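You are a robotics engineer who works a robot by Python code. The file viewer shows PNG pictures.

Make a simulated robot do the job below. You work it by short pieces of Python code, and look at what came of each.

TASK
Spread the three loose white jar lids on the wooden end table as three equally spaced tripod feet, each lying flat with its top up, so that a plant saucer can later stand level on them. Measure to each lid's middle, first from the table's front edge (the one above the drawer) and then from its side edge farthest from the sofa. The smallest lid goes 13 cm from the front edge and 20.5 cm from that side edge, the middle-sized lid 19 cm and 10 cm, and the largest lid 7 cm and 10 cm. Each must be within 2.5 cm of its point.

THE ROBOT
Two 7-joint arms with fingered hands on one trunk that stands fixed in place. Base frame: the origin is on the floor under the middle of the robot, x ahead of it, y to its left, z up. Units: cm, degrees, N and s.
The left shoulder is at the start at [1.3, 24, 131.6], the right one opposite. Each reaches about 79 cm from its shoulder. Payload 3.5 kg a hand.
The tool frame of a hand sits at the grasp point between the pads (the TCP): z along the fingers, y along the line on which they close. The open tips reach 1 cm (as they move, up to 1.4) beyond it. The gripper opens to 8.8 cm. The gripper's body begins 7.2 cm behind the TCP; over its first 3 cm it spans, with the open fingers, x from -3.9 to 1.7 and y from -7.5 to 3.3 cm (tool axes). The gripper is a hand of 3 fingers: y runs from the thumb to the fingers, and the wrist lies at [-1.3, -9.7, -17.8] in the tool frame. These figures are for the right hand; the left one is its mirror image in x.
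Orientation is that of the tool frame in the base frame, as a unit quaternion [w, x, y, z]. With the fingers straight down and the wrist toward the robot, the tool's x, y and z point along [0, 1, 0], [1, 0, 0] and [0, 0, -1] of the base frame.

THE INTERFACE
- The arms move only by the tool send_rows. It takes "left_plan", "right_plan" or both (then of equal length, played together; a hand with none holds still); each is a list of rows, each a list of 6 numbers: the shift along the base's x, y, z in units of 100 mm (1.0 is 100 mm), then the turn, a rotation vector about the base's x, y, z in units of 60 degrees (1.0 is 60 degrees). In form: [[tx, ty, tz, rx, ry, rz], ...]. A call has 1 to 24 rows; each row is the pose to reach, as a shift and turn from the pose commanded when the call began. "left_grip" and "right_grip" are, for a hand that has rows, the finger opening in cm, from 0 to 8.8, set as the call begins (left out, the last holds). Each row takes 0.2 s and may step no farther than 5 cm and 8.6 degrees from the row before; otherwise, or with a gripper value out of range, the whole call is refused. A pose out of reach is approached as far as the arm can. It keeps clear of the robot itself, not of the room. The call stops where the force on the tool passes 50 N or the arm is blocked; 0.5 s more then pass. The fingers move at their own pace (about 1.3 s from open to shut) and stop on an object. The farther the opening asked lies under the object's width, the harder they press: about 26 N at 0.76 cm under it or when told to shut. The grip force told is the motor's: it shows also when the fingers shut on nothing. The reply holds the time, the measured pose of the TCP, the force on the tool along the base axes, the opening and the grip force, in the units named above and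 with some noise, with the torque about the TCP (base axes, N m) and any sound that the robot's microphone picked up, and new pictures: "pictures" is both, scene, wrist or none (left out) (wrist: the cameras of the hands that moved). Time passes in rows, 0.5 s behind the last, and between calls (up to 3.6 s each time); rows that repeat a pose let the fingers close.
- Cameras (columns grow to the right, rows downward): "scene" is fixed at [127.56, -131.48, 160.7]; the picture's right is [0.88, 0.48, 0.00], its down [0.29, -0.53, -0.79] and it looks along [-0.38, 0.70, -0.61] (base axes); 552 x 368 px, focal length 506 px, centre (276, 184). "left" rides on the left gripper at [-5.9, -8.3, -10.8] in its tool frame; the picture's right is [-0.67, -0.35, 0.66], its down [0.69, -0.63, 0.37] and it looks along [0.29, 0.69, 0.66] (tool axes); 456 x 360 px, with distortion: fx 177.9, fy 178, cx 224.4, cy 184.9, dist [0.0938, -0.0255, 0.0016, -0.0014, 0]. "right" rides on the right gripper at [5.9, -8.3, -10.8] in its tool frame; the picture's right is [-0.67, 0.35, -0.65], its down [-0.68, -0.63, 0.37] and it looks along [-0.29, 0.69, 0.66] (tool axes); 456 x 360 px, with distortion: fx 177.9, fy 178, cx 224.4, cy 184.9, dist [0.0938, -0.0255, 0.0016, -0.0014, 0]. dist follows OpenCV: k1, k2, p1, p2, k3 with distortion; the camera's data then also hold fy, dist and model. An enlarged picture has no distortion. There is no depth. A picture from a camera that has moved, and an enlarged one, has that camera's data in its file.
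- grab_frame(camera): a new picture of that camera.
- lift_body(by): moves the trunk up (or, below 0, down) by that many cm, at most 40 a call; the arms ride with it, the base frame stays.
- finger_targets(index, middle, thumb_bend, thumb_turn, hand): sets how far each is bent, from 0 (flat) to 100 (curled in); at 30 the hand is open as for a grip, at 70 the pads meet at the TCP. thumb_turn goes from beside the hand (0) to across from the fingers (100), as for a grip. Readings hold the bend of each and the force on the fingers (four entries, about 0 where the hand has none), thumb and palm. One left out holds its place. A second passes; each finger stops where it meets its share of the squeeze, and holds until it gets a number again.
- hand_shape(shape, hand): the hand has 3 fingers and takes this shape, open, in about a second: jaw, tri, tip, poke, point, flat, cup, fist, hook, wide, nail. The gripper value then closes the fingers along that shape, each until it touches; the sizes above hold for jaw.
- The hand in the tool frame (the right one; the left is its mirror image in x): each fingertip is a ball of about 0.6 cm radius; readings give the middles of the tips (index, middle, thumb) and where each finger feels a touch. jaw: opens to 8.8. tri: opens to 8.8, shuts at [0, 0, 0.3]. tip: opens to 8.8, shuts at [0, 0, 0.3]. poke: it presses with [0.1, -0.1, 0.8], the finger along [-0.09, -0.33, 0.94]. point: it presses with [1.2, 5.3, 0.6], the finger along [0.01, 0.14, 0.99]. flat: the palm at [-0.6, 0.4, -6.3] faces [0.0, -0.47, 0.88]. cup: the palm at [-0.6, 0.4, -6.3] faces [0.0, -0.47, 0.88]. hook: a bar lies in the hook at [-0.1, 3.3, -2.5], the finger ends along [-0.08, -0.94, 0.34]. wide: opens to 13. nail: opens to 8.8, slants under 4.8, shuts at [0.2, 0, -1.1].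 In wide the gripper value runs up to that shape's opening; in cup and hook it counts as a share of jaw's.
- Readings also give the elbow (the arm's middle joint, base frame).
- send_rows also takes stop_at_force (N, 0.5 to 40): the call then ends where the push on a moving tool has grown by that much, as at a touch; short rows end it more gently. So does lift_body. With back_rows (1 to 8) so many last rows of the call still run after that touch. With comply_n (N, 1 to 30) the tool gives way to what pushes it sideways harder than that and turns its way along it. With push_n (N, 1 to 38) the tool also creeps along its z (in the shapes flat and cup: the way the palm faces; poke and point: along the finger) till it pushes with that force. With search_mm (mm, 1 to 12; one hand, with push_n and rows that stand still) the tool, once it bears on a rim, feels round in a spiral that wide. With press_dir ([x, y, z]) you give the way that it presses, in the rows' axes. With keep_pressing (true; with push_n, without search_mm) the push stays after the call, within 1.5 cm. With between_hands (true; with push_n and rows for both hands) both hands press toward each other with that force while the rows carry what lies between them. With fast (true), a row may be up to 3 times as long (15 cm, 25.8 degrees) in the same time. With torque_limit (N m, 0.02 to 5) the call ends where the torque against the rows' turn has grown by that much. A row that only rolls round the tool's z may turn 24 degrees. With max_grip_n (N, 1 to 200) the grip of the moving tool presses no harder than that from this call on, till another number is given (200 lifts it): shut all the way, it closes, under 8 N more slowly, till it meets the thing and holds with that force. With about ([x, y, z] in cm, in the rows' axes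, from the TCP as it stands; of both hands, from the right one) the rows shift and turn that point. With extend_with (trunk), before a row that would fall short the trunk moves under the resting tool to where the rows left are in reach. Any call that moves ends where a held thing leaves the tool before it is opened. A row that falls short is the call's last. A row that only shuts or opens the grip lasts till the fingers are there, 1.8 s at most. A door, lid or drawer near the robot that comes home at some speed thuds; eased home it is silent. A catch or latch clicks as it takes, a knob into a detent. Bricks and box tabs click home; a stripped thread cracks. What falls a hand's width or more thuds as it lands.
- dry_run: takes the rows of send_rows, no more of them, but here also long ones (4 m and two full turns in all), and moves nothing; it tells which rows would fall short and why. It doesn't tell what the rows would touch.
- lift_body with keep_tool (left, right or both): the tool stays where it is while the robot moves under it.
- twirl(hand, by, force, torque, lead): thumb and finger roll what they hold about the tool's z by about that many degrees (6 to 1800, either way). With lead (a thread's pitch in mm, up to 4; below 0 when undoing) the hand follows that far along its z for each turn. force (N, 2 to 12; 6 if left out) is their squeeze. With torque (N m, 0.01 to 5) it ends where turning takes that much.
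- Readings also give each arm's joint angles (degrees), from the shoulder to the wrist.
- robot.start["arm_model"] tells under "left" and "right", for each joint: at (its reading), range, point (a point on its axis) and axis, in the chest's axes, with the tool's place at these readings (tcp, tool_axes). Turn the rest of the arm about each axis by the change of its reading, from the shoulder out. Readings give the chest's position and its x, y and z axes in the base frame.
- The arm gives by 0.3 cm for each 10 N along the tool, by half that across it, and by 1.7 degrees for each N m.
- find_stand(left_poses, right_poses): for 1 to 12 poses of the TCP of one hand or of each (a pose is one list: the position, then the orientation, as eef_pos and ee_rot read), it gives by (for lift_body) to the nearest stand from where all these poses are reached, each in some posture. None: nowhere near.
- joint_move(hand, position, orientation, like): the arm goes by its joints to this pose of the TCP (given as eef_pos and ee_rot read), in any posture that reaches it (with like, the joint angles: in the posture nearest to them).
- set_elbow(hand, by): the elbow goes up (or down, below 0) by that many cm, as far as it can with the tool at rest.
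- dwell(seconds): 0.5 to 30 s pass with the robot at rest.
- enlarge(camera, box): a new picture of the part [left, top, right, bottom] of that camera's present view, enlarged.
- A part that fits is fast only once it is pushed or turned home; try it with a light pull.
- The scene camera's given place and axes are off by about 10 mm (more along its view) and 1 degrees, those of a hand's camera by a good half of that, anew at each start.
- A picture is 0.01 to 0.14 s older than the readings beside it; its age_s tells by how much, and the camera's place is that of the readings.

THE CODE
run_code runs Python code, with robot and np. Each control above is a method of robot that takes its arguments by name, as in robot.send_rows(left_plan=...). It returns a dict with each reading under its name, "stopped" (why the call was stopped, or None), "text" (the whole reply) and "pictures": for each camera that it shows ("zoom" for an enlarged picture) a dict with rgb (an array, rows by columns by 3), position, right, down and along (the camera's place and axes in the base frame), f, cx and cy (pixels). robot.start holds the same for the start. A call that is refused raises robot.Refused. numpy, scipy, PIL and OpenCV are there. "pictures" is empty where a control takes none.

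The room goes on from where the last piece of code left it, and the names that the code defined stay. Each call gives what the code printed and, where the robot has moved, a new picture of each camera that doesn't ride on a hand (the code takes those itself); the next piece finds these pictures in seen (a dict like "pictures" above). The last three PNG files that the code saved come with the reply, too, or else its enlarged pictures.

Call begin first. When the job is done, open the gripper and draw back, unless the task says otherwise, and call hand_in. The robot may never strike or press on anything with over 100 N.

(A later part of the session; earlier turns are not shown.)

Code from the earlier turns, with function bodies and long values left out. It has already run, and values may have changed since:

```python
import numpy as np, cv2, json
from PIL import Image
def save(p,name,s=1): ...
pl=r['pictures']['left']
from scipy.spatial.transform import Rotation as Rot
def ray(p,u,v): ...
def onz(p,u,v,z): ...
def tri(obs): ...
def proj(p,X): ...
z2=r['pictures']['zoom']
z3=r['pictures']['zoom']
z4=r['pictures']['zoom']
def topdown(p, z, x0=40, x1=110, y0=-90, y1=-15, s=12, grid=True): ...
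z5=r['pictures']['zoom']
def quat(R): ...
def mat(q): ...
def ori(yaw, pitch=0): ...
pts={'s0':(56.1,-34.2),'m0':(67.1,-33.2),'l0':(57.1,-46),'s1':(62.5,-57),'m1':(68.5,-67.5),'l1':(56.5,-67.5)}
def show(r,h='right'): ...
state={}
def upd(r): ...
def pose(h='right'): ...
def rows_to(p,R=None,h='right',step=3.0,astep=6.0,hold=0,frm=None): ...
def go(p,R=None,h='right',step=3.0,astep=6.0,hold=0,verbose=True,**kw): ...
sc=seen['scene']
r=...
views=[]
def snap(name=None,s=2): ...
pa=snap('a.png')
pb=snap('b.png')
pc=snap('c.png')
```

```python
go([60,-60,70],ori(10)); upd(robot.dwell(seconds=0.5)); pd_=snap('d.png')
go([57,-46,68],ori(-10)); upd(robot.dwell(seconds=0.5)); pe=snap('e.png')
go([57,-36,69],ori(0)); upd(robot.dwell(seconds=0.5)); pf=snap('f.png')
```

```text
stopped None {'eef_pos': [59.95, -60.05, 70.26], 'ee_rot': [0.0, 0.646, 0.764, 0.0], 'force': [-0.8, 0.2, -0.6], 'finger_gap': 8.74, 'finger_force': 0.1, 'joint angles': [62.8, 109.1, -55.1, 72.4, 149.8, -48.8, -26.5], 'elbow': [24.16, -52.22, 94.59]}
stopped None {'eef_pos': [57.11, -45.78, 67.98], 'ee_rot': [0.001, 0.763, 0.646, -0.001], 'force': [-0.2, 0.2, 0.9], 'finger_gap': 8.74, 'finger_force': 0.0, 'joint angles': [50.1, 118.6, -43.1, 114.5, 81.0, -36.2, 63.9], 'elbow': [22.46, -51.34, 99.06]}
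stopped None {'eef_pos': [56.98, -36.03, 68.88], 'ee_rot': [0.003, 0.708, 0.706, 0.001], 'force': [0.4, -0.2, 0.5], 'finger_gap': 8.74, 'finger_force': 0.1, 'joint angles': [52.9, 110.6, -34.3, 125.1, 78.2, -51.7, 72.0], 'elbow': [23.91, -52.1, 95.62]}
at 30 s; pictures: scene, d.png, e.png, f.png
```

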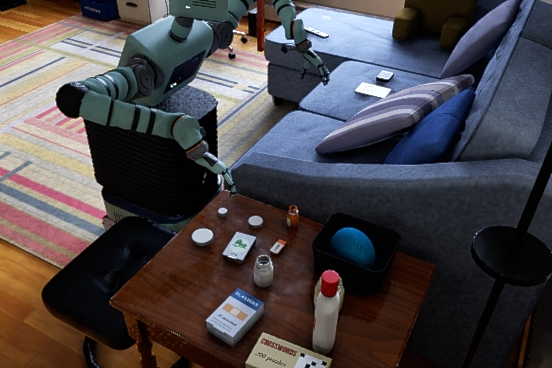

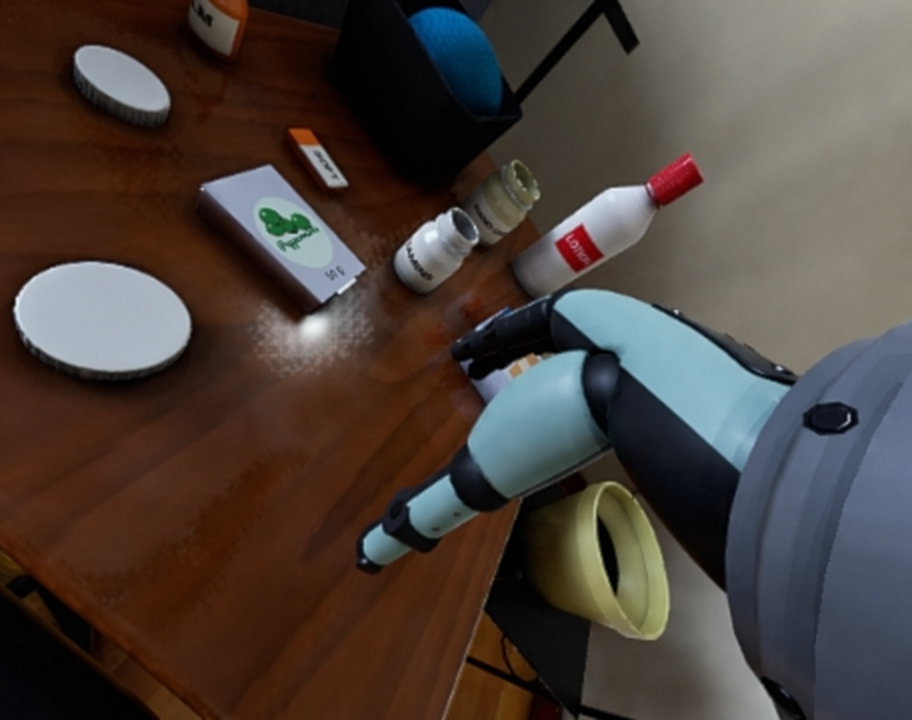

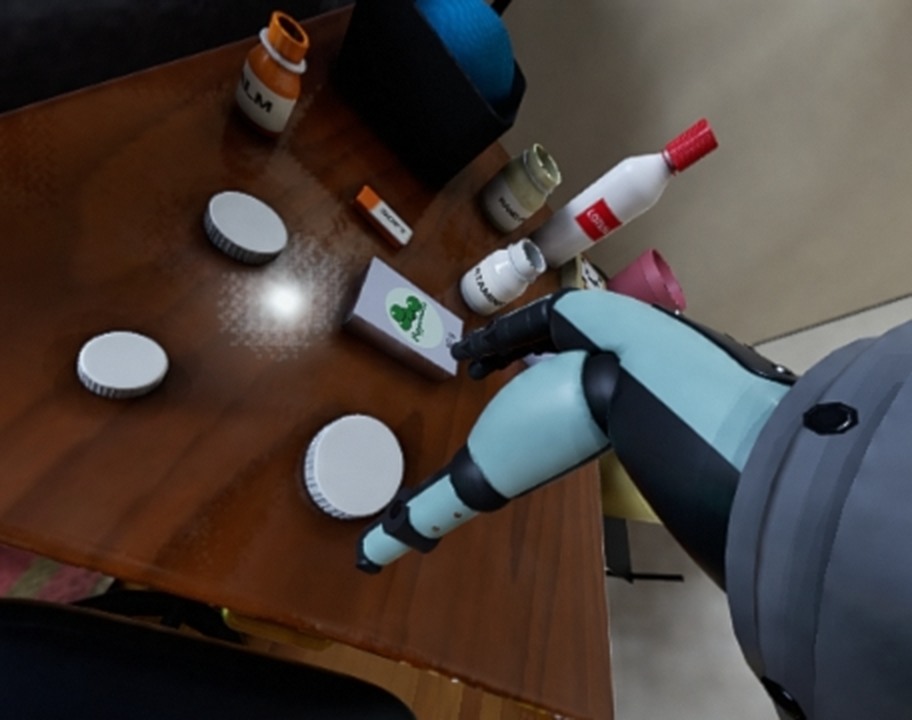

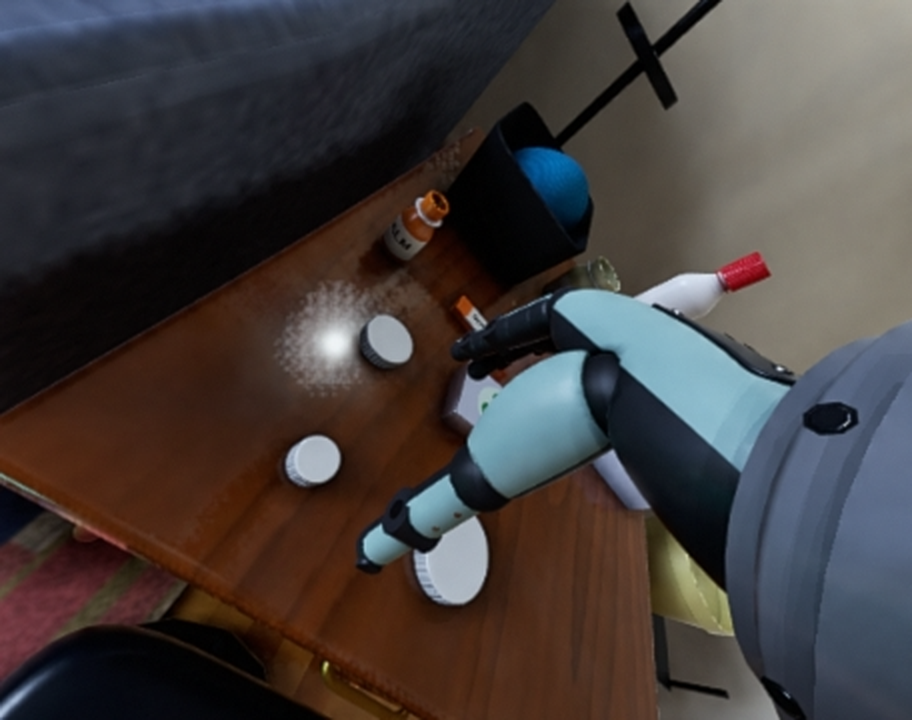

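```python
from scipy.optimize import least_squares
from scipy import ndimage as ndi
def lidfit(p,c,z,rad,dbg=None):
    s=20;w=rad+2.5
    im=topdown(p,z,c[0]-w,c[0]+w,c[1]-w,c[1]+w,s,False)
    g=im.astype(float).min(2); n=g.shape[0]
    ctr=np.array([n/2,n/2]); 
    # blob centre
    lv=np.percentile(g,100-100*0.5*np.pi*rad**2/(2*w)**2)
    m=ndi.binary_opening(g>0.85*lv,iterations=4); lab,k=ndi.label(m)
    if k==0: return None
    i=1+np.argmax(ndi.sum(m,lab,range(1,k+1))); m=ndi.binary_fill_holes(lab==i)
    lv=np.median(g[m])
    m2=ndi.binary_opening(g>0.8*lv,iterations=6); lab,k=ndi.label(m2); i=1+np.argmax(ndi.sum(m,lab,range(1,k+1))); m=ndi.binary_fill_holes(lab==i)
    cs=max(cv2.findContours(m.astype(np.uint8),cv2.RETR_EXTERNAL,cv2.CHAIN_APPROX_NONE)[0],key=len)[:,0].astype(float)
    f=lambda q:np.hypot(cs[:,0]-q[0],cs[:,1]-q[1])-q[2]
    q=least_squares(f,[*cs.mean(0),rad*s],loss='cauchy',f_scale=1.0).x
    if dbg is not None:
        im=im.copy();cv2.circle(im,(int(round(q[0])),int(round(q[1]))),int(round(q[2])),(255,0,0),1);dbg.append(cv2.resize(im,(200,200)))
    return np.array([c[0]+w-(q[1]+.5)/s,c[1]+w-(q[0]+.5)/s,z]),q[2]/s
L={'s':((56.1,-34.2),1.5),'m':((67.1,-33.2),2.2),'l':((57.1,-46),3.1)}
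use={'s':[pa,pe,pf,z2,z4],'m':[pa,pd_,pe,pf,z2,z4],'l':[pa,pd_,pe,z2,z4]}
dbg=[];obs=[]
for k,(c,rad) in L.items():
    o=[]
    for p in use[k]:
        X,rr=lidfit(p,c,59.2,rad,dbg); print(k,X,round(rr,2)); uv=proj(p,X)[0]; o.append((p,*uv)); obs.append((k,p,uv))
    print(' tri',tri([q for q in o if q[0] is not z2]))
while len(dbg)%4: dbg.append(np.zeros((200,200,3),np.uint8))
Image.fromarray(np.vstack([np.hstack(dbg[i:i+4]) for i in range(0,len(dbg),4)])).save('dbg.png')
```

```text
s [ 57.1  -34.72  59.2 ] 1.26
s [ 57.33 -34.93  59.2 ] 1.27
s [ 57.27 -34.5   59.2 ] 1.27
s [ 55.85 -34.66  59.2 ] 1.31
s [ 56.87 -34.26  59.2 ] 1.3
 tri (array([ 57.46, -34.54,  58.64]), [0.14, 0.29, 0.09, 0.31])
m [ 67.86 -33.64  59.2 ] 1.99
m [ 68.07 -33.68  59.2 ] 2.03
m [ 68.13 -33.83  59.2 ] 2.0
m [ 67.99 -33.43  59.2 ] 1.97
m [ 67.09 -33.78  59.2 ] 2.09
m [ 67.69 -33.18  59.2 ] 2.03
 tri (array([ 68.31, -33.44,  58.84]), [0.11, 0.09, 0.33, 0.05, 0.3])
l [ 58.16 -46.41  59.2 ] 2.85
l [ 58.27 -46.71  59.2 ] 2.87
l [ 58.37 -46.57  59.2 ] 2.86
l [ 56.82 -46.84  59.2 ] 2.96
l [ 57.83 -46.01  59.2 ] 2.88
 tri (array([ 58.45, -46.46,  58.73]), [0.08, 0.05, 0.29, 0.3])
at 30 s; pictures: dbg.png
```

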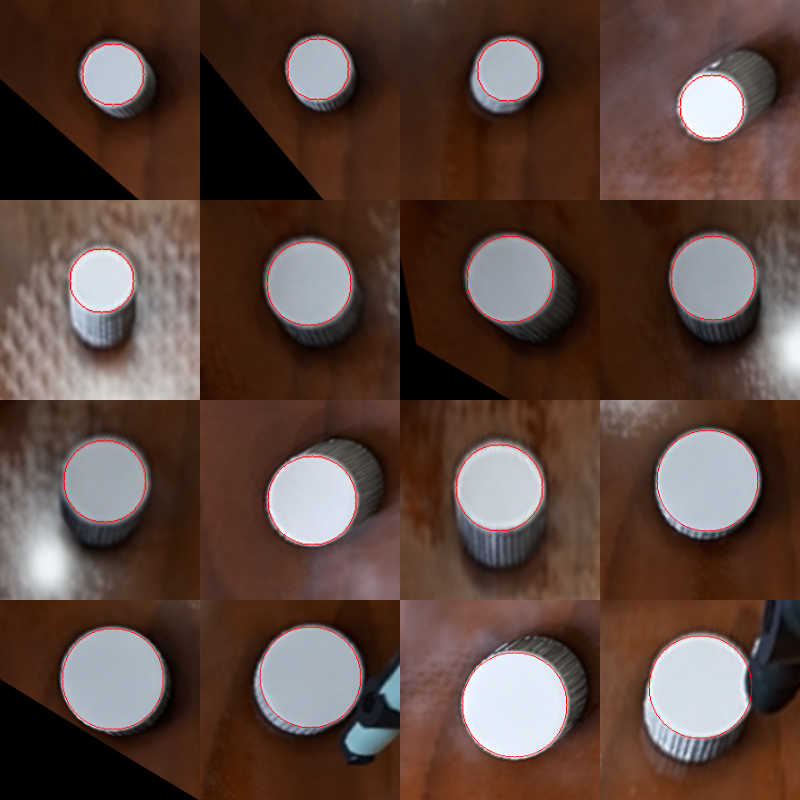

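```python
def tips(h='right'):
    p,R=pose(h); return p+np.array(state[h+'_fingertips'])@R.T
r=robot.enlarge(camera='right',box=[150,150,290,300]); zt=r['pictures']['zoom']
im=cv2.resize(zt['rgb'],None,fx=2,fy=2,interpolation=cv2.INTER_CUBIC)
for X in tips():
    uv=proj(zt,X)[0]; rad=0.6*zt['f']/((X-zt['position'])@zt['along']); print(uv,rad)
    cv2.circle(im,(int(uv[0]*2+.5),int(uv[1]*2+.5)),int(rad*2),(255,0,0),1)
Image.fromarray(im).save('tips.png')
go([57,-58,68],ori(-20))
go([57,-58,61],ori(-20))
r=go([57,-58,56],ori(-20),step=0.3,stop_at_force=2.5)
print(r['text']); print(tips())
```

```text
[262.05  69.37] 14.767409665063546
[283.41  92.79] 14.377982311609516
[156.52 318.62] 23.817237342866342
stopped None {'eef_pos': [57.01, -58.02, 68.07], 'ee_rot': [-0.002, 0.819, 0.574, -0.001], 'force': [-0.5, -0.9, 0.5], 'finger_gap': 8.74, 'finger_force': 0.0, 'joint angles': [51.0, 118.9, -51.7, 95.2, 103.4, -29.8, 38.9], 'elbow': [22.18, -51.28, 98.64]}
stopped None {'eef_pos': [57.18, -58.0, 60.81], 'ee_rot': [0.0, 0.819, 0.574, 0.003], 'force': [0.3, -0.4, 0.4], 'finger_gap': 8.74, 'finger_force': 0.0, 'joint angles': [46.5, 110.3, -52.5, 92.7, 84.5, -23.8, 50.6], 'elbow': [23.65, -52.61, 94.15]}
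stopped stopped in row 9 (right hand): the force on the tool changed by as much as was asked; the commanded pose now lies on the row's line, as far along as the tool got {'eef_pos': [57.16, -58.05, 59.0], 'ee_rot': [-0.001, 0.821, 0.571, -0.002], 'force': [-0.2, 0.4, -0.1], 'finger_gap': 8.74, 'finger_force': 0.1, 'joint angles': [45.8, 107.5, -52.4, 91.7, 79.2, -24.3, 54.8], 'elbow': [23.73, -52.82, 93.01]}
t: 35.7
left_eef_pos: [54.16, 33.97, 72.92]
left_ee_rot: [0.0, 0.708, 0.707, 0.0]
left_force: [0.3, 0.2, -0.1]
left_wrist_torque: [0.02, 0.0, -0.01]
left_finger_gap: 8.78
left_finger_force: 0.1
left_shape: jaw
left_bend: [30.0, 30.0, 30.0, 97.0]
left_finger forces: [0.0, 0.0, 0.1, 0.0, 0.1, 0.1]
left_fingertips: [[-0.54, 4.87, 0.21], [0.82, 5.02, 0.25], [0.04, -4.95, 0.2]]
left_joint angles: [38.5, 128.0, -19.9, 131.3, 83.3, -40.7, 75.7]
left_elbow: [22.4, 48.37, 103.64]
right_eef_pos: [57.16, -58.05, 59.0]
right_ee_rot: [-0.001, 0.821, 0.571, -0.002]
right_force: [-0.2, 0.4, -0.1]
right_wrist_torque: [0.0, -0.01, -0.02]
right_finger_gap: 8.74
right_finger_force: 0.1
right_shape: jaw
right_bend: [30.0, 30.0, 30.0, 97.0]
right_finger forces: [0.0, 0.0, 0.0, 0.0, 0.0, 0.1]
right_fingertips: [[0.51, 4.91, 0.23], [-0.9, 4.96, 0.3], [0.0, -4.96, 0.12]]
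right_joint angles: [45.8, 107.5, -52.4, 91.7, 79.2, -24.3, 54.8]
right_elbow: [23.73, -52.82, 93.01]
right joints allow a turn about the tool's z of: [100.0, 0.0]
trunk travel left (down, up): [-0.4, 45.0]
chest position: [12.57, -0.06, 89.61]
chest axes: [[0.8609, 0.0003, -0.5088], [0.0, 1.0, 0.0005], [0.5088, -0.0005, 0.8609]]
stopped in row 9 (right hand): the force on the tool changed by as much as was asked; the commanded pose now lies on the row's line, as far along as the tool got
[[ 61.94 -59.28  58.75]
 [ 61.5  -60.62  58.68]
 [ 52.51 -56.32  58.9 ]]
at 36 s; pictures: scene, tips.png
```

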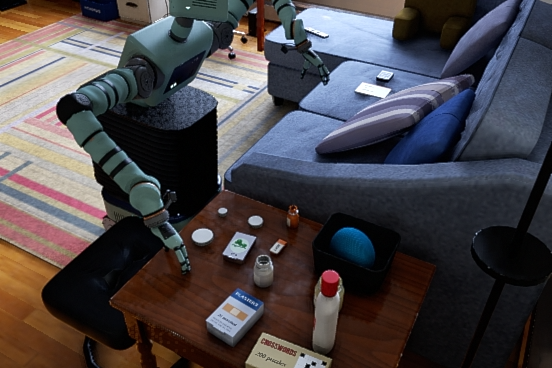

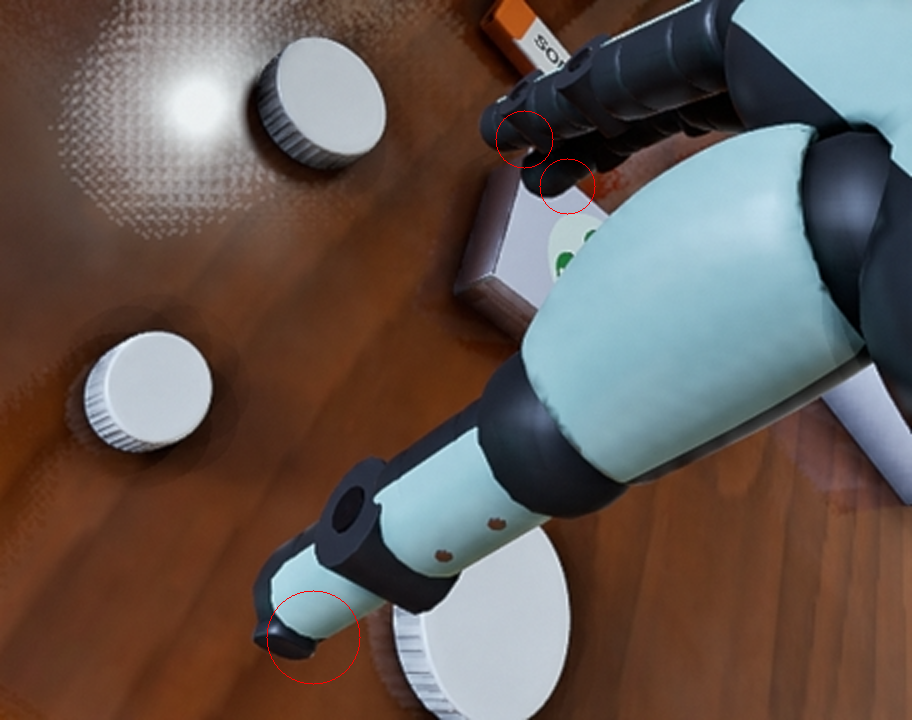

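```python
for i in range(4):
    p,R=pose()
    r=upd(robot.send_rows(right_plan=[[0,0,-0.01,0,0,0]]*4))
    print(r['stopped'],r['right_eef_pos'],r['right_force'],r['right_finger forces'],tips()[:,2])
    if r['right_force'][2]>3: break
r=upd(robot.send_rows(right_plan=[[0,0,0.2,0,0,0],[0,0,0.4,0,0,0],[0,0,0.6,0,0,0]]));show(r)
```

```text
None [57.15, -58.08, 58.96] [-0.3, 0.6, 1.1] [0.0, 2.5, 0.0, 0.0, 0.0, 0.0] [58.72 58.66 58.85]
None [57.16, -57.94, 58.88] [-0.2, 1.9, 3.3] [0.0, 3.1, 0.1, 0.0, 0.1, 0.0] [58.67 58.61 58.74]
stopped None {'eef_pos': [57.05, -57.88, 64.72], 'ee_rot': [0.001, 0.821, 0.571, -0.001], 'force': [-0.4, -0.3, -0.5], 'finger_gap': 8.77, 'finger_force': 0.0, 'joint angles': [47.4, 115.3, -50.8, 94.9, 93.1, -26.9, 46.4], 'elbow': [22.84, -51.78, 96.86]}
at 39 s; pictures: scene
```

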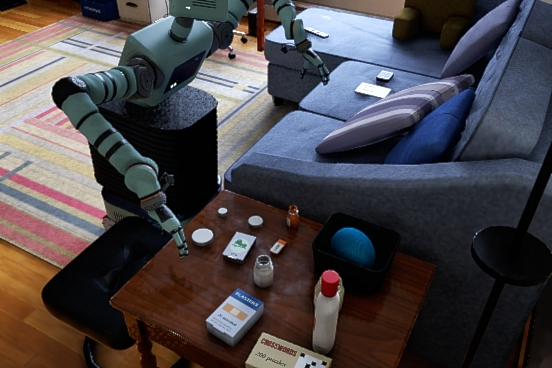

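```python
go([58,-54,69],ori(-20))
print(robot.dry_run(right_plan=rows_to([60,-50,69],ori(40)))['text'])
print(robot.dry_run(right_plan=rows_to([56,-40,69],ori(-55)))['text'])
```

```text
stopped None {'eef_pos': [58.1, -54.01, 69.18], 'ee_rot': [0.001, 0.818, 0.575, -0.002], 'force': [-0.4, 0.1, 0.5], 'finger_gap': 8.77, 'finger_force': 0.1, 'joint angles': [49.9, 118.8, -45.3, 101.2, 93.6, -35.9, 54.1], 'elbow': [22.37, -51.05, 98.93]}
every row is in reach
right fingertips at the last pose, as now bent (base frame): [[63.3, -46.5, 68.7], [64.3, -47.5, 68.6], [56.1, -53.2, 68.8]]
every row is in reach
right fingertips at the last pose, as now bent (base frame): [[59.1, -43.8, 68.7], [58.0, -44.6, 68.6], [53.0, -35.9, 68.8]]
at 40 s; pictures: scene
```

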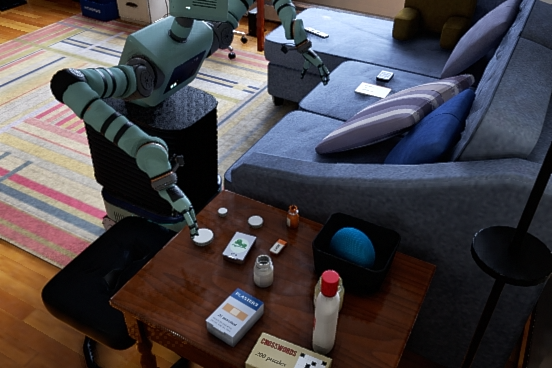

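```python
go([60,-48,70],ori(40)); upd(robot.dwell(seconds=0.5)); pg=snap('g.png')
go([56,-46,72],ori(-45)); upd(robot.dwell(seconds=0.5)); ph=snap('h.png')
```

```text
stopped None {'eef_pos': [59.89, -48.09, 69.97], 'ee_rot': [-0.001, 0.421, 0.907, 0.001], 'force': [0.2, -0.6, 0.3], 'finger_gap': 8.77, 'finger_force': 0.0, 'joint angles': [63.7, 107.0, -49.1, 84.8, 153.4, -57.9, -40.5], 'elbow': [25.14, -52.28, 93.89]}
stopped None {'eef_pos': [56.01, -46.02, 71.95], 'ee_rot': [-0.001, 0.923, 0.386, -0.001], 'force': [-0.1, 0.2, -1.1], 'finger_gap': 8.77, 'finger_force': 0.0, 'joint angles': [48.7, 116.2, -29.1, 119.2, 88.0, -76.5, 112.1], 'elbow': [23.06, -51.16, 98.51]}
at 47 s; pictures: scene, g.png, h.png
```

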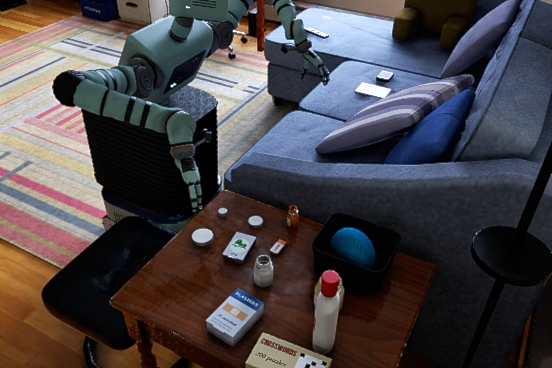

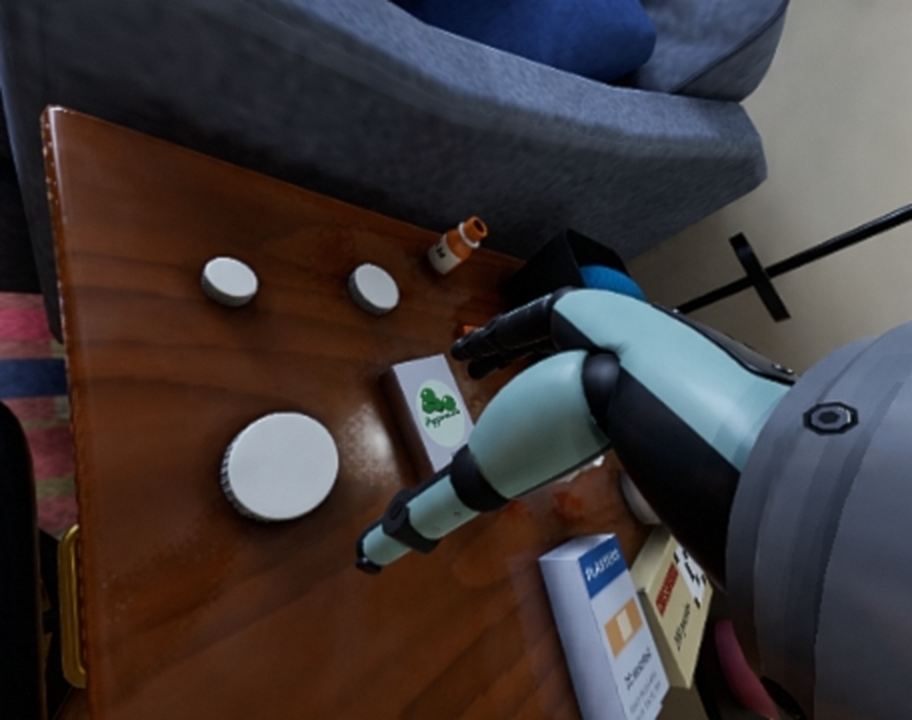

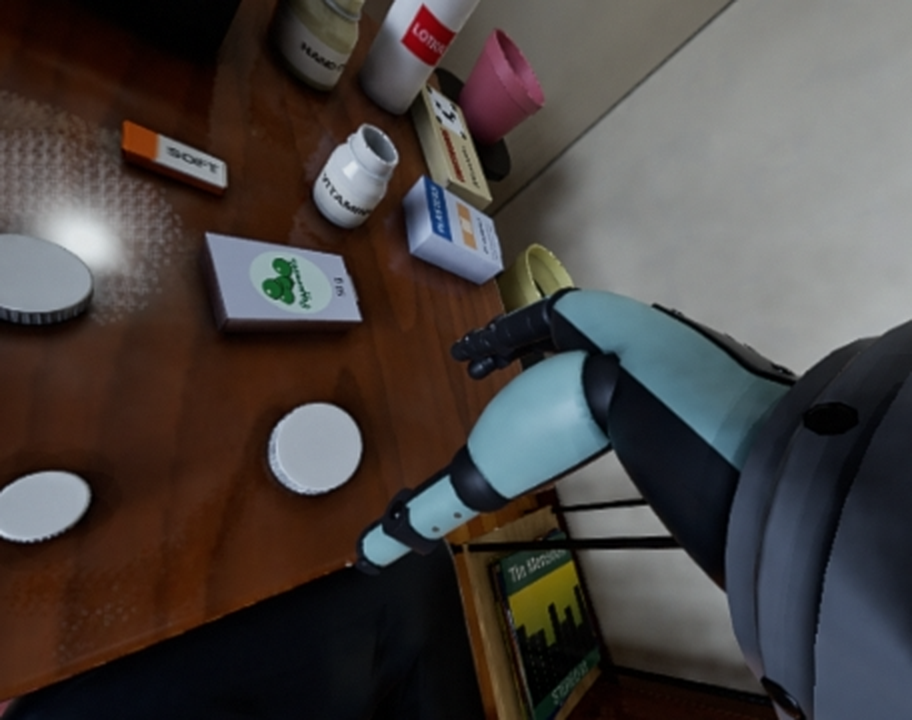

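```python
L={'s':((57.2,-34.6),1.4),'m':((68,-33.6),2.1),'l':((58.2,-46.5),3.0)}
for p in (pg,ph):
    for k,(c,rad) in L.items():
        if p is ph and k=='m': continue
        X,rr=lidfit(p,c,59.2,rad); print(k,X,rr); obs.append((k,p,proj(p,X)[0]))
man=[('P1',pa,344,264),('P1',pb,37,133),('P1',pd_,271,164),('P1',pe,375,257),('P1',pg,442,354),('P1',ph,206,233),('P1',z2,634,384),('P1',z4,455,265),
('P2',pa,423,331),('P2',pb,220,223),('P2',pd_,366,267),('P2',ph,342,256),('P2',z2,533,552),('P2',z4,532,343),
('Q1',pb,386,209),('Q1',pc,260,89),('Q1',pg,613,533),('Q1',ph,423,175),('Q1',z3,863,409),
('C',pb,425,606),('C',pc,357,516),('C',z3,100,406)]
allobs=obs+[(k,p,np.array([(u-.5)/2,(v-.5)/2])) for k,p,u,v in man]
isscene=lambda p: abs(p['position'][0]-127.56)<.01
def corr(p,x):
    d=x[6:12] if isscene(p) else x[0:6]
    C=np.stack([p['right'],p['down'],p['along']],1)
    C2=C@Rot.from_rotvec(d[3:6],degrees=True).as_matrix()
    q=dict(p);q['position']=p['position']+C@d[:3];q['right'],q['down'],q['along']=C2.T
    return q
names=sorted({o[0] for o in allobs})
X0=np.concatenate([tri([(p,*uv) for k,p,uv in allobs if k==n])[0] for n in names])
tipobs=None
def res(x,usetips=True):
    out=list(x[0:3]/0.5)+list(x[3:6]/0.5)+list(x[6:9]/1.0)+list(x[9:12]/0.8)
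    for k,p,uv in allobs:
        X=x[12+3*names.index(k):][:3]; q=corr(p,x); o,d=ray(q,*uv); e=(X-o)-d*((X-o)@d)
        out+=list(e/(0.1 if k in 'sml' else 0.15 if k!='C' else 0.3))
    if usetips:
        q=corr(zt,x)
        for T,uv in (([0.51,4.91,0.23],(253.5,62)),([-0.9,4.96,0.3],(274,85.5))):
            X=pf['tcp']+pf['R']@np.array(T); o,d=ray(q,*uv); out+=list(((X-o)-d*((X-o)@d))/0.15)
    return np.array(out)
for ut in (False,True):
    sol=least_squares(res,np.r_[np.zeros(12),X0],args=(ut,),loss='soft_l1')
    x=sol.x; print(ut,x[:6],x[6:12],'rms',np.sqrt(np.mean(sol.fun**2)))
    for i,n in enumerate(names): print('  ',n,x[12+3*i:15+3*i])
CAL=x[:12].copy()
Image.fromarray(np.hstack([topdown(corr(p,CAL),58.05,42,78,-84,-50,16) for p in (pb,pc)])).save('t1.png')
Image.fromarray(topdown(corr(z5,CAL),58.05,42,92,-84,-18,15)).save('t2.png')
```

```text
s [ 56.87 -34.74  59.2 ] 1.2604507312152777
m [ 67.57 -33.7   59.2 ] 1.973719469137696
l [ 57.96 -46.51  59.2 ] 2.8419439179909074
s [ 57.55 -35.18  59.2 ] 1.2642960421593954
l [ 58.64 -46.81  59.2 ] 2.9134002001943458
False [ 0.02  0.32 -0.45 -0.55  0.64 -0.12] [ 0.04  0.03  0.97 -0.26  0.2  -0.33] rms 0.4533932504590472
   C [ 50.23 -77.12  57.05]
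   P1 [ 72.32 -41.03  59.89]
   P2 [ 73.64 -50.44  59.91]
   Q1 [ 86.57 -61.54  61.63]
   l [ 57.99 -47.07  58.91]
   m [ 68.   -34.07  58.87]
   s [ 56.97 -35.09  58.89]
True [ 0.14  0.2  -0.6  -0.57  0.67 -0.16] [ 0.06 -0.04  0.92 -0.22  0.2  -0.34] rms 0.45173365769004814
   C [ 50.26 -77.1   57.28]
   P1 [ 72.32 -41.01  60.11]
   P2 [ 73.65 -50.41  60.13]
   Q1 [ 86.58 -61.51  61.85]
   l [ 58.   -47.05  59.14]
   m [ 68.01 -34.04  59.09]
   s [ 56.98 -35.07  59.11]
at 47 s; pictures: t1.png, t2.png
```

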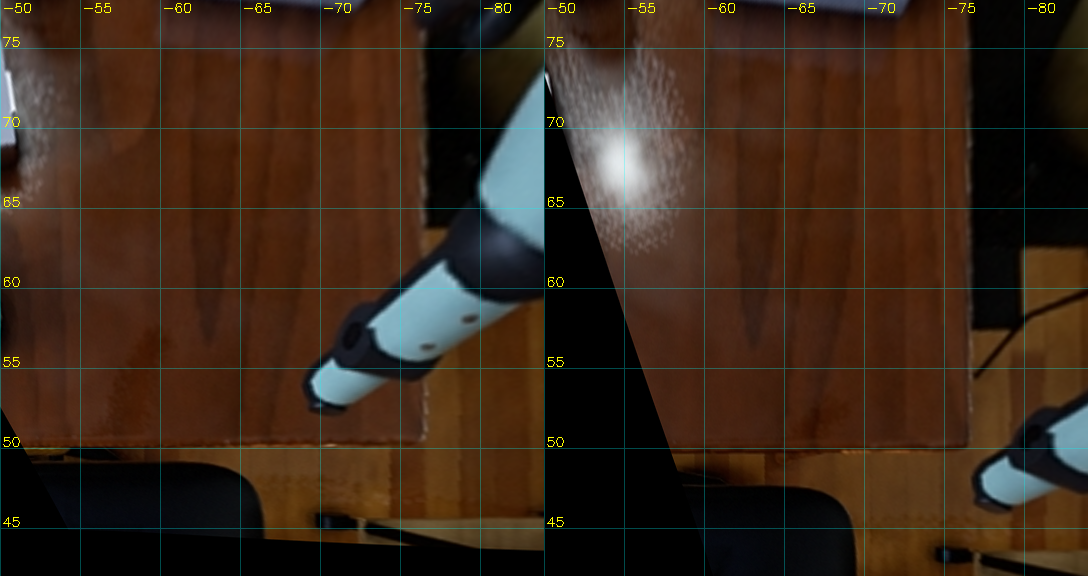

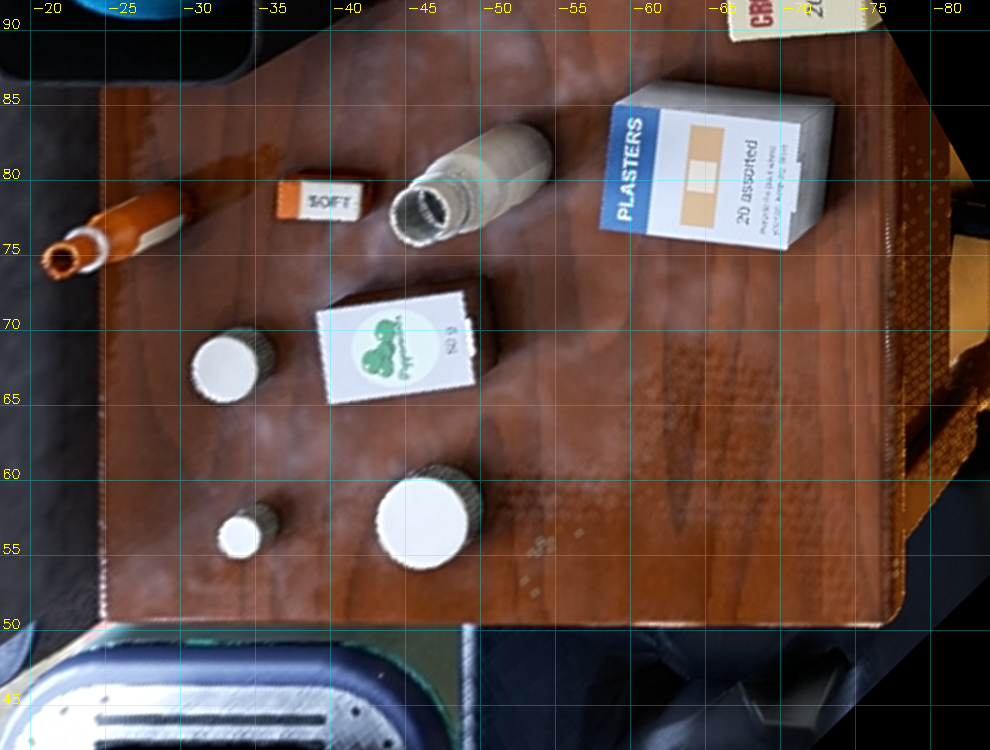

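```python
ZT=57.98
LID={'s':np.array([57.0,-35.05]),'m':np.array([68.0,-34.05]),'l':np.array([58.0,-47.05])}
FX,SY=50.1,-77.1
TGT={'s':np.array([FX+13,SY+20.5]),'m':np.array([FX+19,SY+10]),'l':np.array([FX+7,SY+10])}
go([57,-40,69],ori(-10))
def grip(g,n=3,**kw):
    return upd(robot.send_rows(right_plan=[[0]*6]*n,right_grip=g,**kw))
for g in (8.0,7.0,6.0,5.2,4.3,3.5,2.8,2.0):
    r=grip(g); print(g,r['right_finger_gap'],r['right_fingertips'])
r=grip(5.0); print(r['right_finger_gap'],r['right_fingertips']); show(r)
```

```text
stopped None {'eef_pos': [57.23, -39.93, 68.89], 'ee_rot': [0.003, 0.768, 0.641, 0.002], 'force': [0.3, 0.1, 0.6], 'finger_gap': 8.77, 'finger_force': 0.0, 'joint angles': [48.2, 114.4, -32.7, 122.4, 77.0, -51.1, 80.1], 'elbow': [23.57, -51.43, 97.52]}
8.0 8.0 [[0.53, 4.21, 0.39], [-0.87, 4.61, 0.3], [0.0, -4.71, 0.2]]
7.0 7.13 [[0.52, 4.12, 0.38], [-0.94, 3.97, 0.28], [0.01, -3.89, 0.2]]
6.0 5.9 [[0.55, 3.48, 0.44], [-0.87, 3.62, 0.27], [0.0, -3.62, 0.2]]
5.2 5.24 [[0.52, 3.15, 0.37], [-0.93, 3.18, 0.35], [0.01, -3.34, 0.22]]
4.3 4.19 [[0.46, 2.61, 0.43], [-0.95, 2.75, 0.3], [0.01, -2.71, 0.27]]
3.5 3.45 [[0.47, 2.21, 0.41], [-0.89, 2.43, 0.33], [0.03, -2.44, 0.18]]
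2.8 2.67 [[0.5, 2.0, 0.42], [-0.89, 2.01, 0.32], [0.0, -2.02, 0.36]]
2.0 1.88 [[0.5, 1.53, 0.43], [-0.86, 1.59, 0.41], [0.0, -1.58, 0.25]]
4.91 [[0.55, 3.12, 0.37], [-0.96, 3.03, 0.29], [-0.04, -3.21, 0.24]]
stopped None {'eef_pos': [57.23, -39.96, 68.91], 'ee_rot': [0.002, 0.768, 0.64, 0.003], 'force': [0.3, 0.0, -0.8], 'finger_gap': 4.91, 'finger_force': 0.1, 'joint angles': [48.2, 114.4, -32.7, 122.4, 77.0, -51.0, 80.2], 'elbow': [23.57, -51.43, 97.52]}
at 61 s; pictures: scene
```

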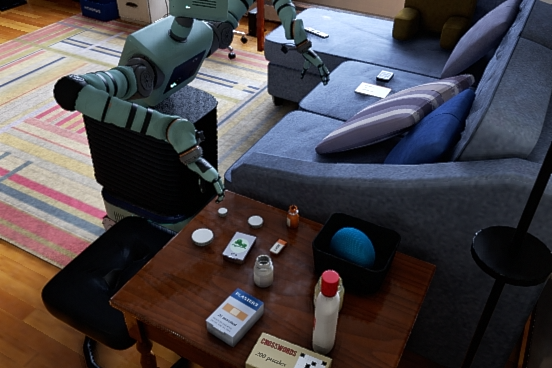

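```python
def settle(p,R,tol=0.12,n=3):
    for i in range(n):
        upd(robot.dwell(seconds=0.5))
        p0,Ra=pose()
        if np.linalg.norm(p0-p)<tol: break
        r=go(p,R,hold=1,verbose=False,step=1.0)
        if r['stopped']: print(r['stopped']);break
    show(dict(state))
def zoomhand(name,box=[150,150,310,290]):
    r=robot.enlarge(camera='right',box=box); p=r['pictures']['zoom']; save(p,name,2); return p
go([57.0,-34.95,66],ori(0)); go([57.0,-34.95,61.5],ori(0),step=1.5); settle(np.array([57.0,-34.95,61.5]),ori(0))
p=zoomhand('a.png'); print(lidfit(corr(p,CAL),LID['s'],59.2,1.4)); print(tips())
r=robot.enlarge(camera='scene',box=[180,160,285,230]); save(r['pictures']['zoom'],'b.png',2)
```

```text
stopped None {'eef_pos': [56.92, -34.91, 66.14], 'ee_rot': [0.0, 0.707, 0.708, -0.004], 'force': [0.6, 0.1, 0.1], 'finger_gap': 4.91, 'finger_force': 0.1, 'joint angles': [48.7, 104.0, -31.1, 125.0, 73.2, -56.5, 75.4], 'elbow': [24.85, -52.76, 92.18]}
stopped None {'eef_pos': [56.92, -35.03, 61.43], 'ee_rot': [0.0, 0.707, 0.707, -0.001], 'force': [-0.1, 0.7, -0.1], 'finger_gap': 4.91, 'finger_force': 0.0, 'joint angles': [44.9, 97.7, -33.2, 123.1, 62.9, -55.1, 78.0], 'elbow': [25.31, -52.82, 88.55]}
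stopped None {'eef_pos': [56.99, -34.99, 61.51], 'ee_rot': [-0.001, 0.707, 0.708, 0.0], 'force': [0.2, 0.0, 0.0], 'finger_gap': 4.91, 'finger_force': 0.0, 'joint angles': [45.3, 97.4, -33.3, 122.7, 63.6, -55.5, 77.4], 'elbow': [25.76, -52.73, 88.75]}
(array([ 57.01, -35.1 ,  59.2 ]), np.float64(1.3260792443813316))
[[ 60.11 -34.44  61.14]
 [ 60.02 -35.95  61.21]
 [ 53.78 -35.03  61.27]]
at 65 s; pictures: scene, a.png, b.png
```

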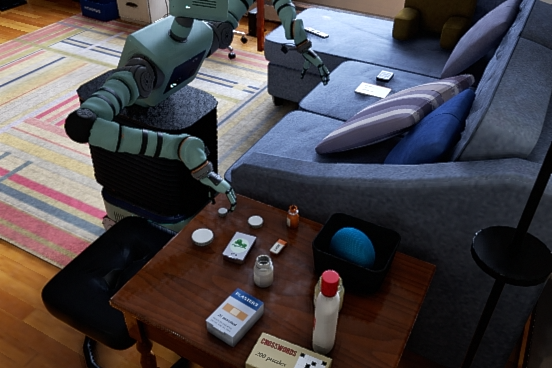

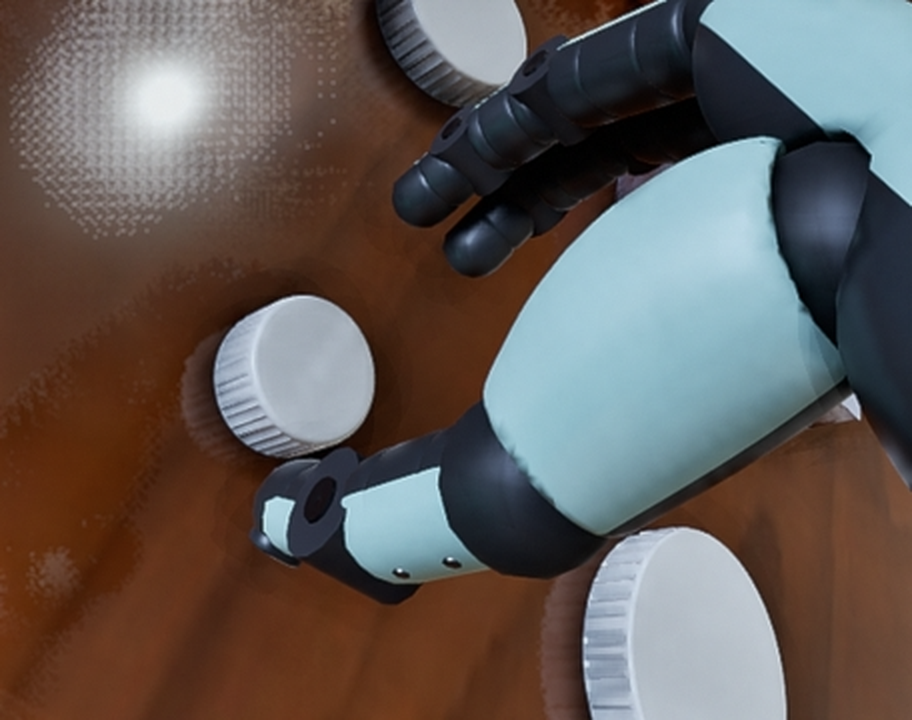

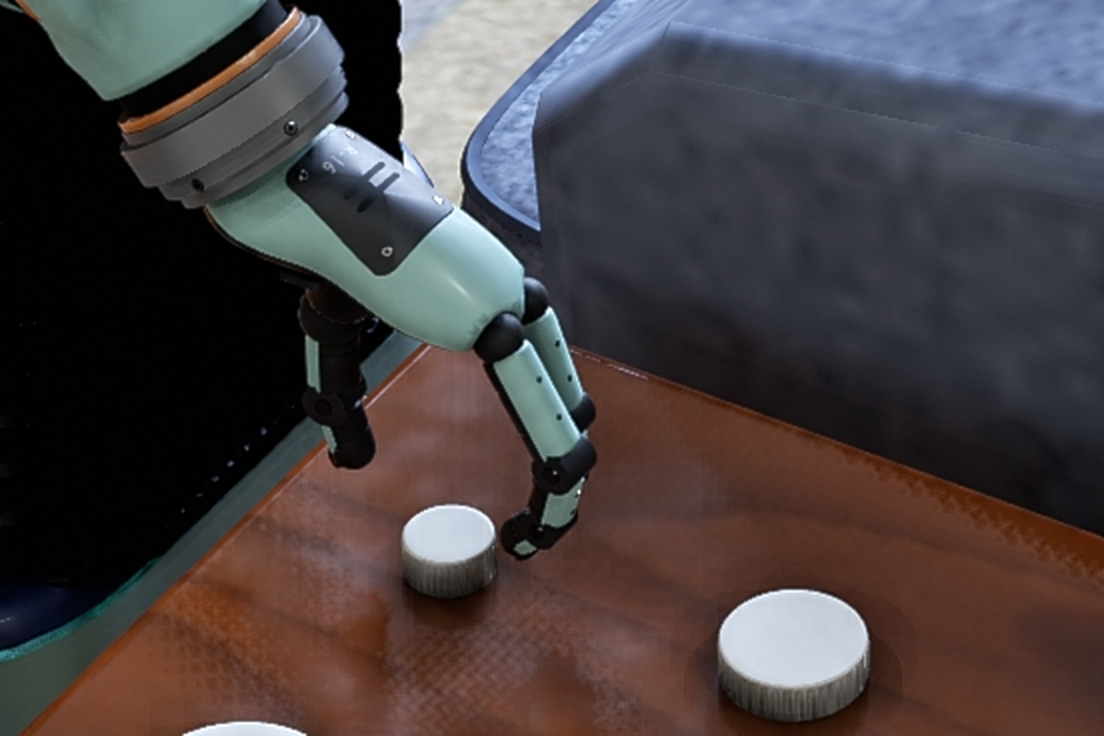

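```python
r=go([57.03,-35.0,59.15],ori(0),step=0.4,stop_at_force=3,hold=1)
print(tips())
r=grip(0,n=6,max_grip_n=8); show(r); print(r['right_finger forces'],r['right_fingertips']); print(tips())
p=zoomhand('a.png')
r=robot.enlarge(camera='scene',box=[180,160,285,230]); save(r['pictures']['zoom'],'b.png',2)
```

```text
stopped None {'eef_pos': [57.13, -34.87, 59.33], 'ee_rot': [0.004, 0.707, 0.707, 0.001], 'force': [-0.3, -0.5, 0.1], 'finger_gap': 4.91, 'finger_force': 0.0, 'joint angles': [43.6, 93.8, -34.1, 121.3, 58.3, -55.1, 78.4], 'elbow': [25.62, -52.65, 86.7]}
[[ 60.25 -34.32  58.98]
 [ 60.16 -35.83  59.07]
 [ 53.92 -34.91  59.07]]
stopped None {'eef_pos': [57.13, -34.87, 59.33], 'ee_rot': [0.004, 0.707, 0.707, 0.001], 'force': [0.7, 0.4, 0.7], 'finger_gap': 1.82, 'finger_force': 6.9, 'joint angles': [43.6, 93.8, -34.1, 121.3, 58.3, -55.1, 78.4], 'elbow': [25.62, -52.65, 86.7]}
[5.0, 1.4, 0.0, 0.0, 6.1, 0.0] [[0.47, 1.26, 0.45], [-0.93, 1.37, 0.24], [-0.04, -1.98, 0.33]]
[[ 58.39 -34.4   58.89]
 [ 58.5  -35.8   59.1 ]
 [ 55.15 -34.91  58.99]]
at 70 s; pictures: scene, a.png, b.png
```

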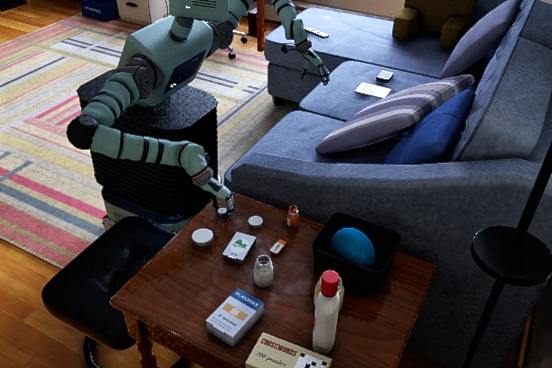

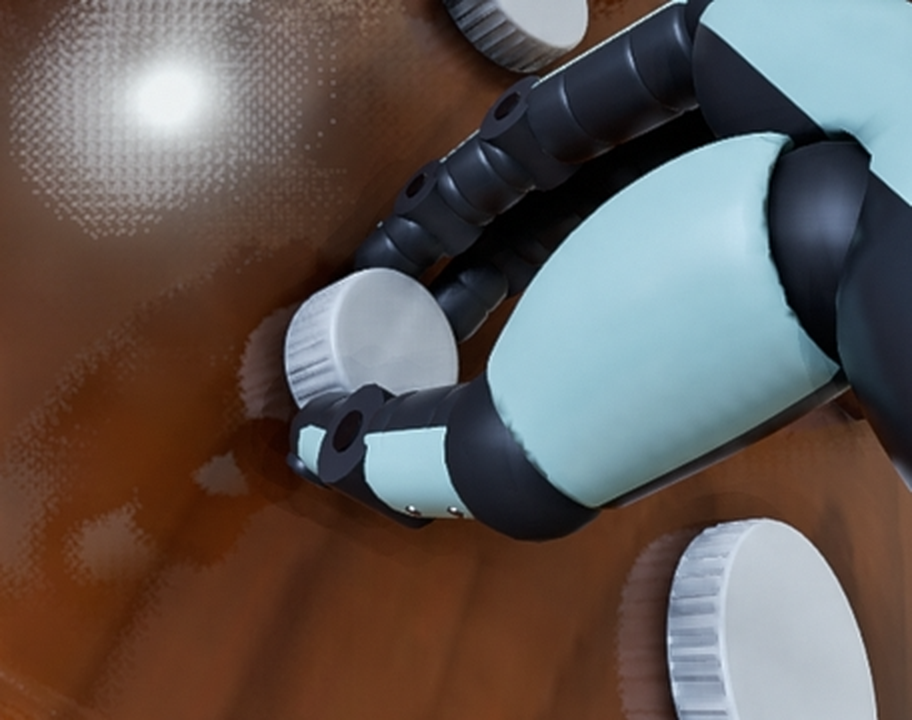

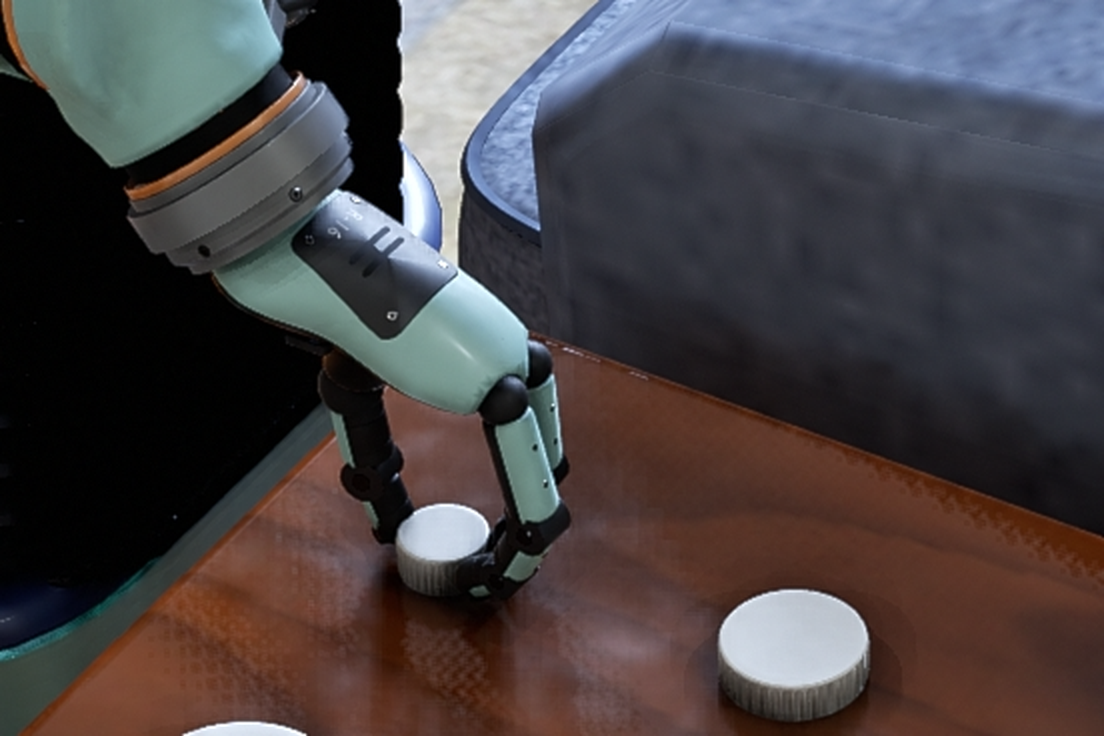

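```python
gp,gR=pose(); print('lid at grasp',lidfit(corr(p,CAL),LID['s'],59.25,1.4))
r=go(gp+[0,0,2.0],ori(0),step=0.5); print(r['right_finger forces'],r['right_fingertips'])
p=zoomhand('a.png')
r=robot.enlarge(camera='scene',box=[180,160,285,230]); save(r['pictures']['zoom'],'b.png',2)
print(robot.dry_run(right_plan=rows_to([63.3,-56.6,59.3],ori(-25)))['text'])
```

```text
lid at grasp (array([ 58.69, -38.2 ,  59.25]), np.float64(1.4719635526831734))
stopped None {'eef_pos': [57.16, -34.94, 61.19], 'ee_rot': [-0.004, 0.706, 0.708, -0.001], 'force': [0.3, 0.4, -0.2], 'finger_gap': 1.99, 'finger_force': 8.1, 'joint angles': [45.4, 96.6, -33.3, 122.2, 63.9, -55.8, 76.8], 'elbow': [25.7, -52.88, 88.26]}
[6.0, 1.7, 0.1, 0.1, 7.3, 0.1] [[0.47, 1.26, 0.45], [-0.93, 1.37, 0.24], [-0.05, -1.91, 0.16]]
every row is in reach
right fingertips at the last pose, as now bent (base frame): [[64.6, -56.7, 58.9], [64.1, -58.0, 59.0], [61.5, -55.9, 59.1]]
at 71 s; pictures: scene, a.png, b.png
```

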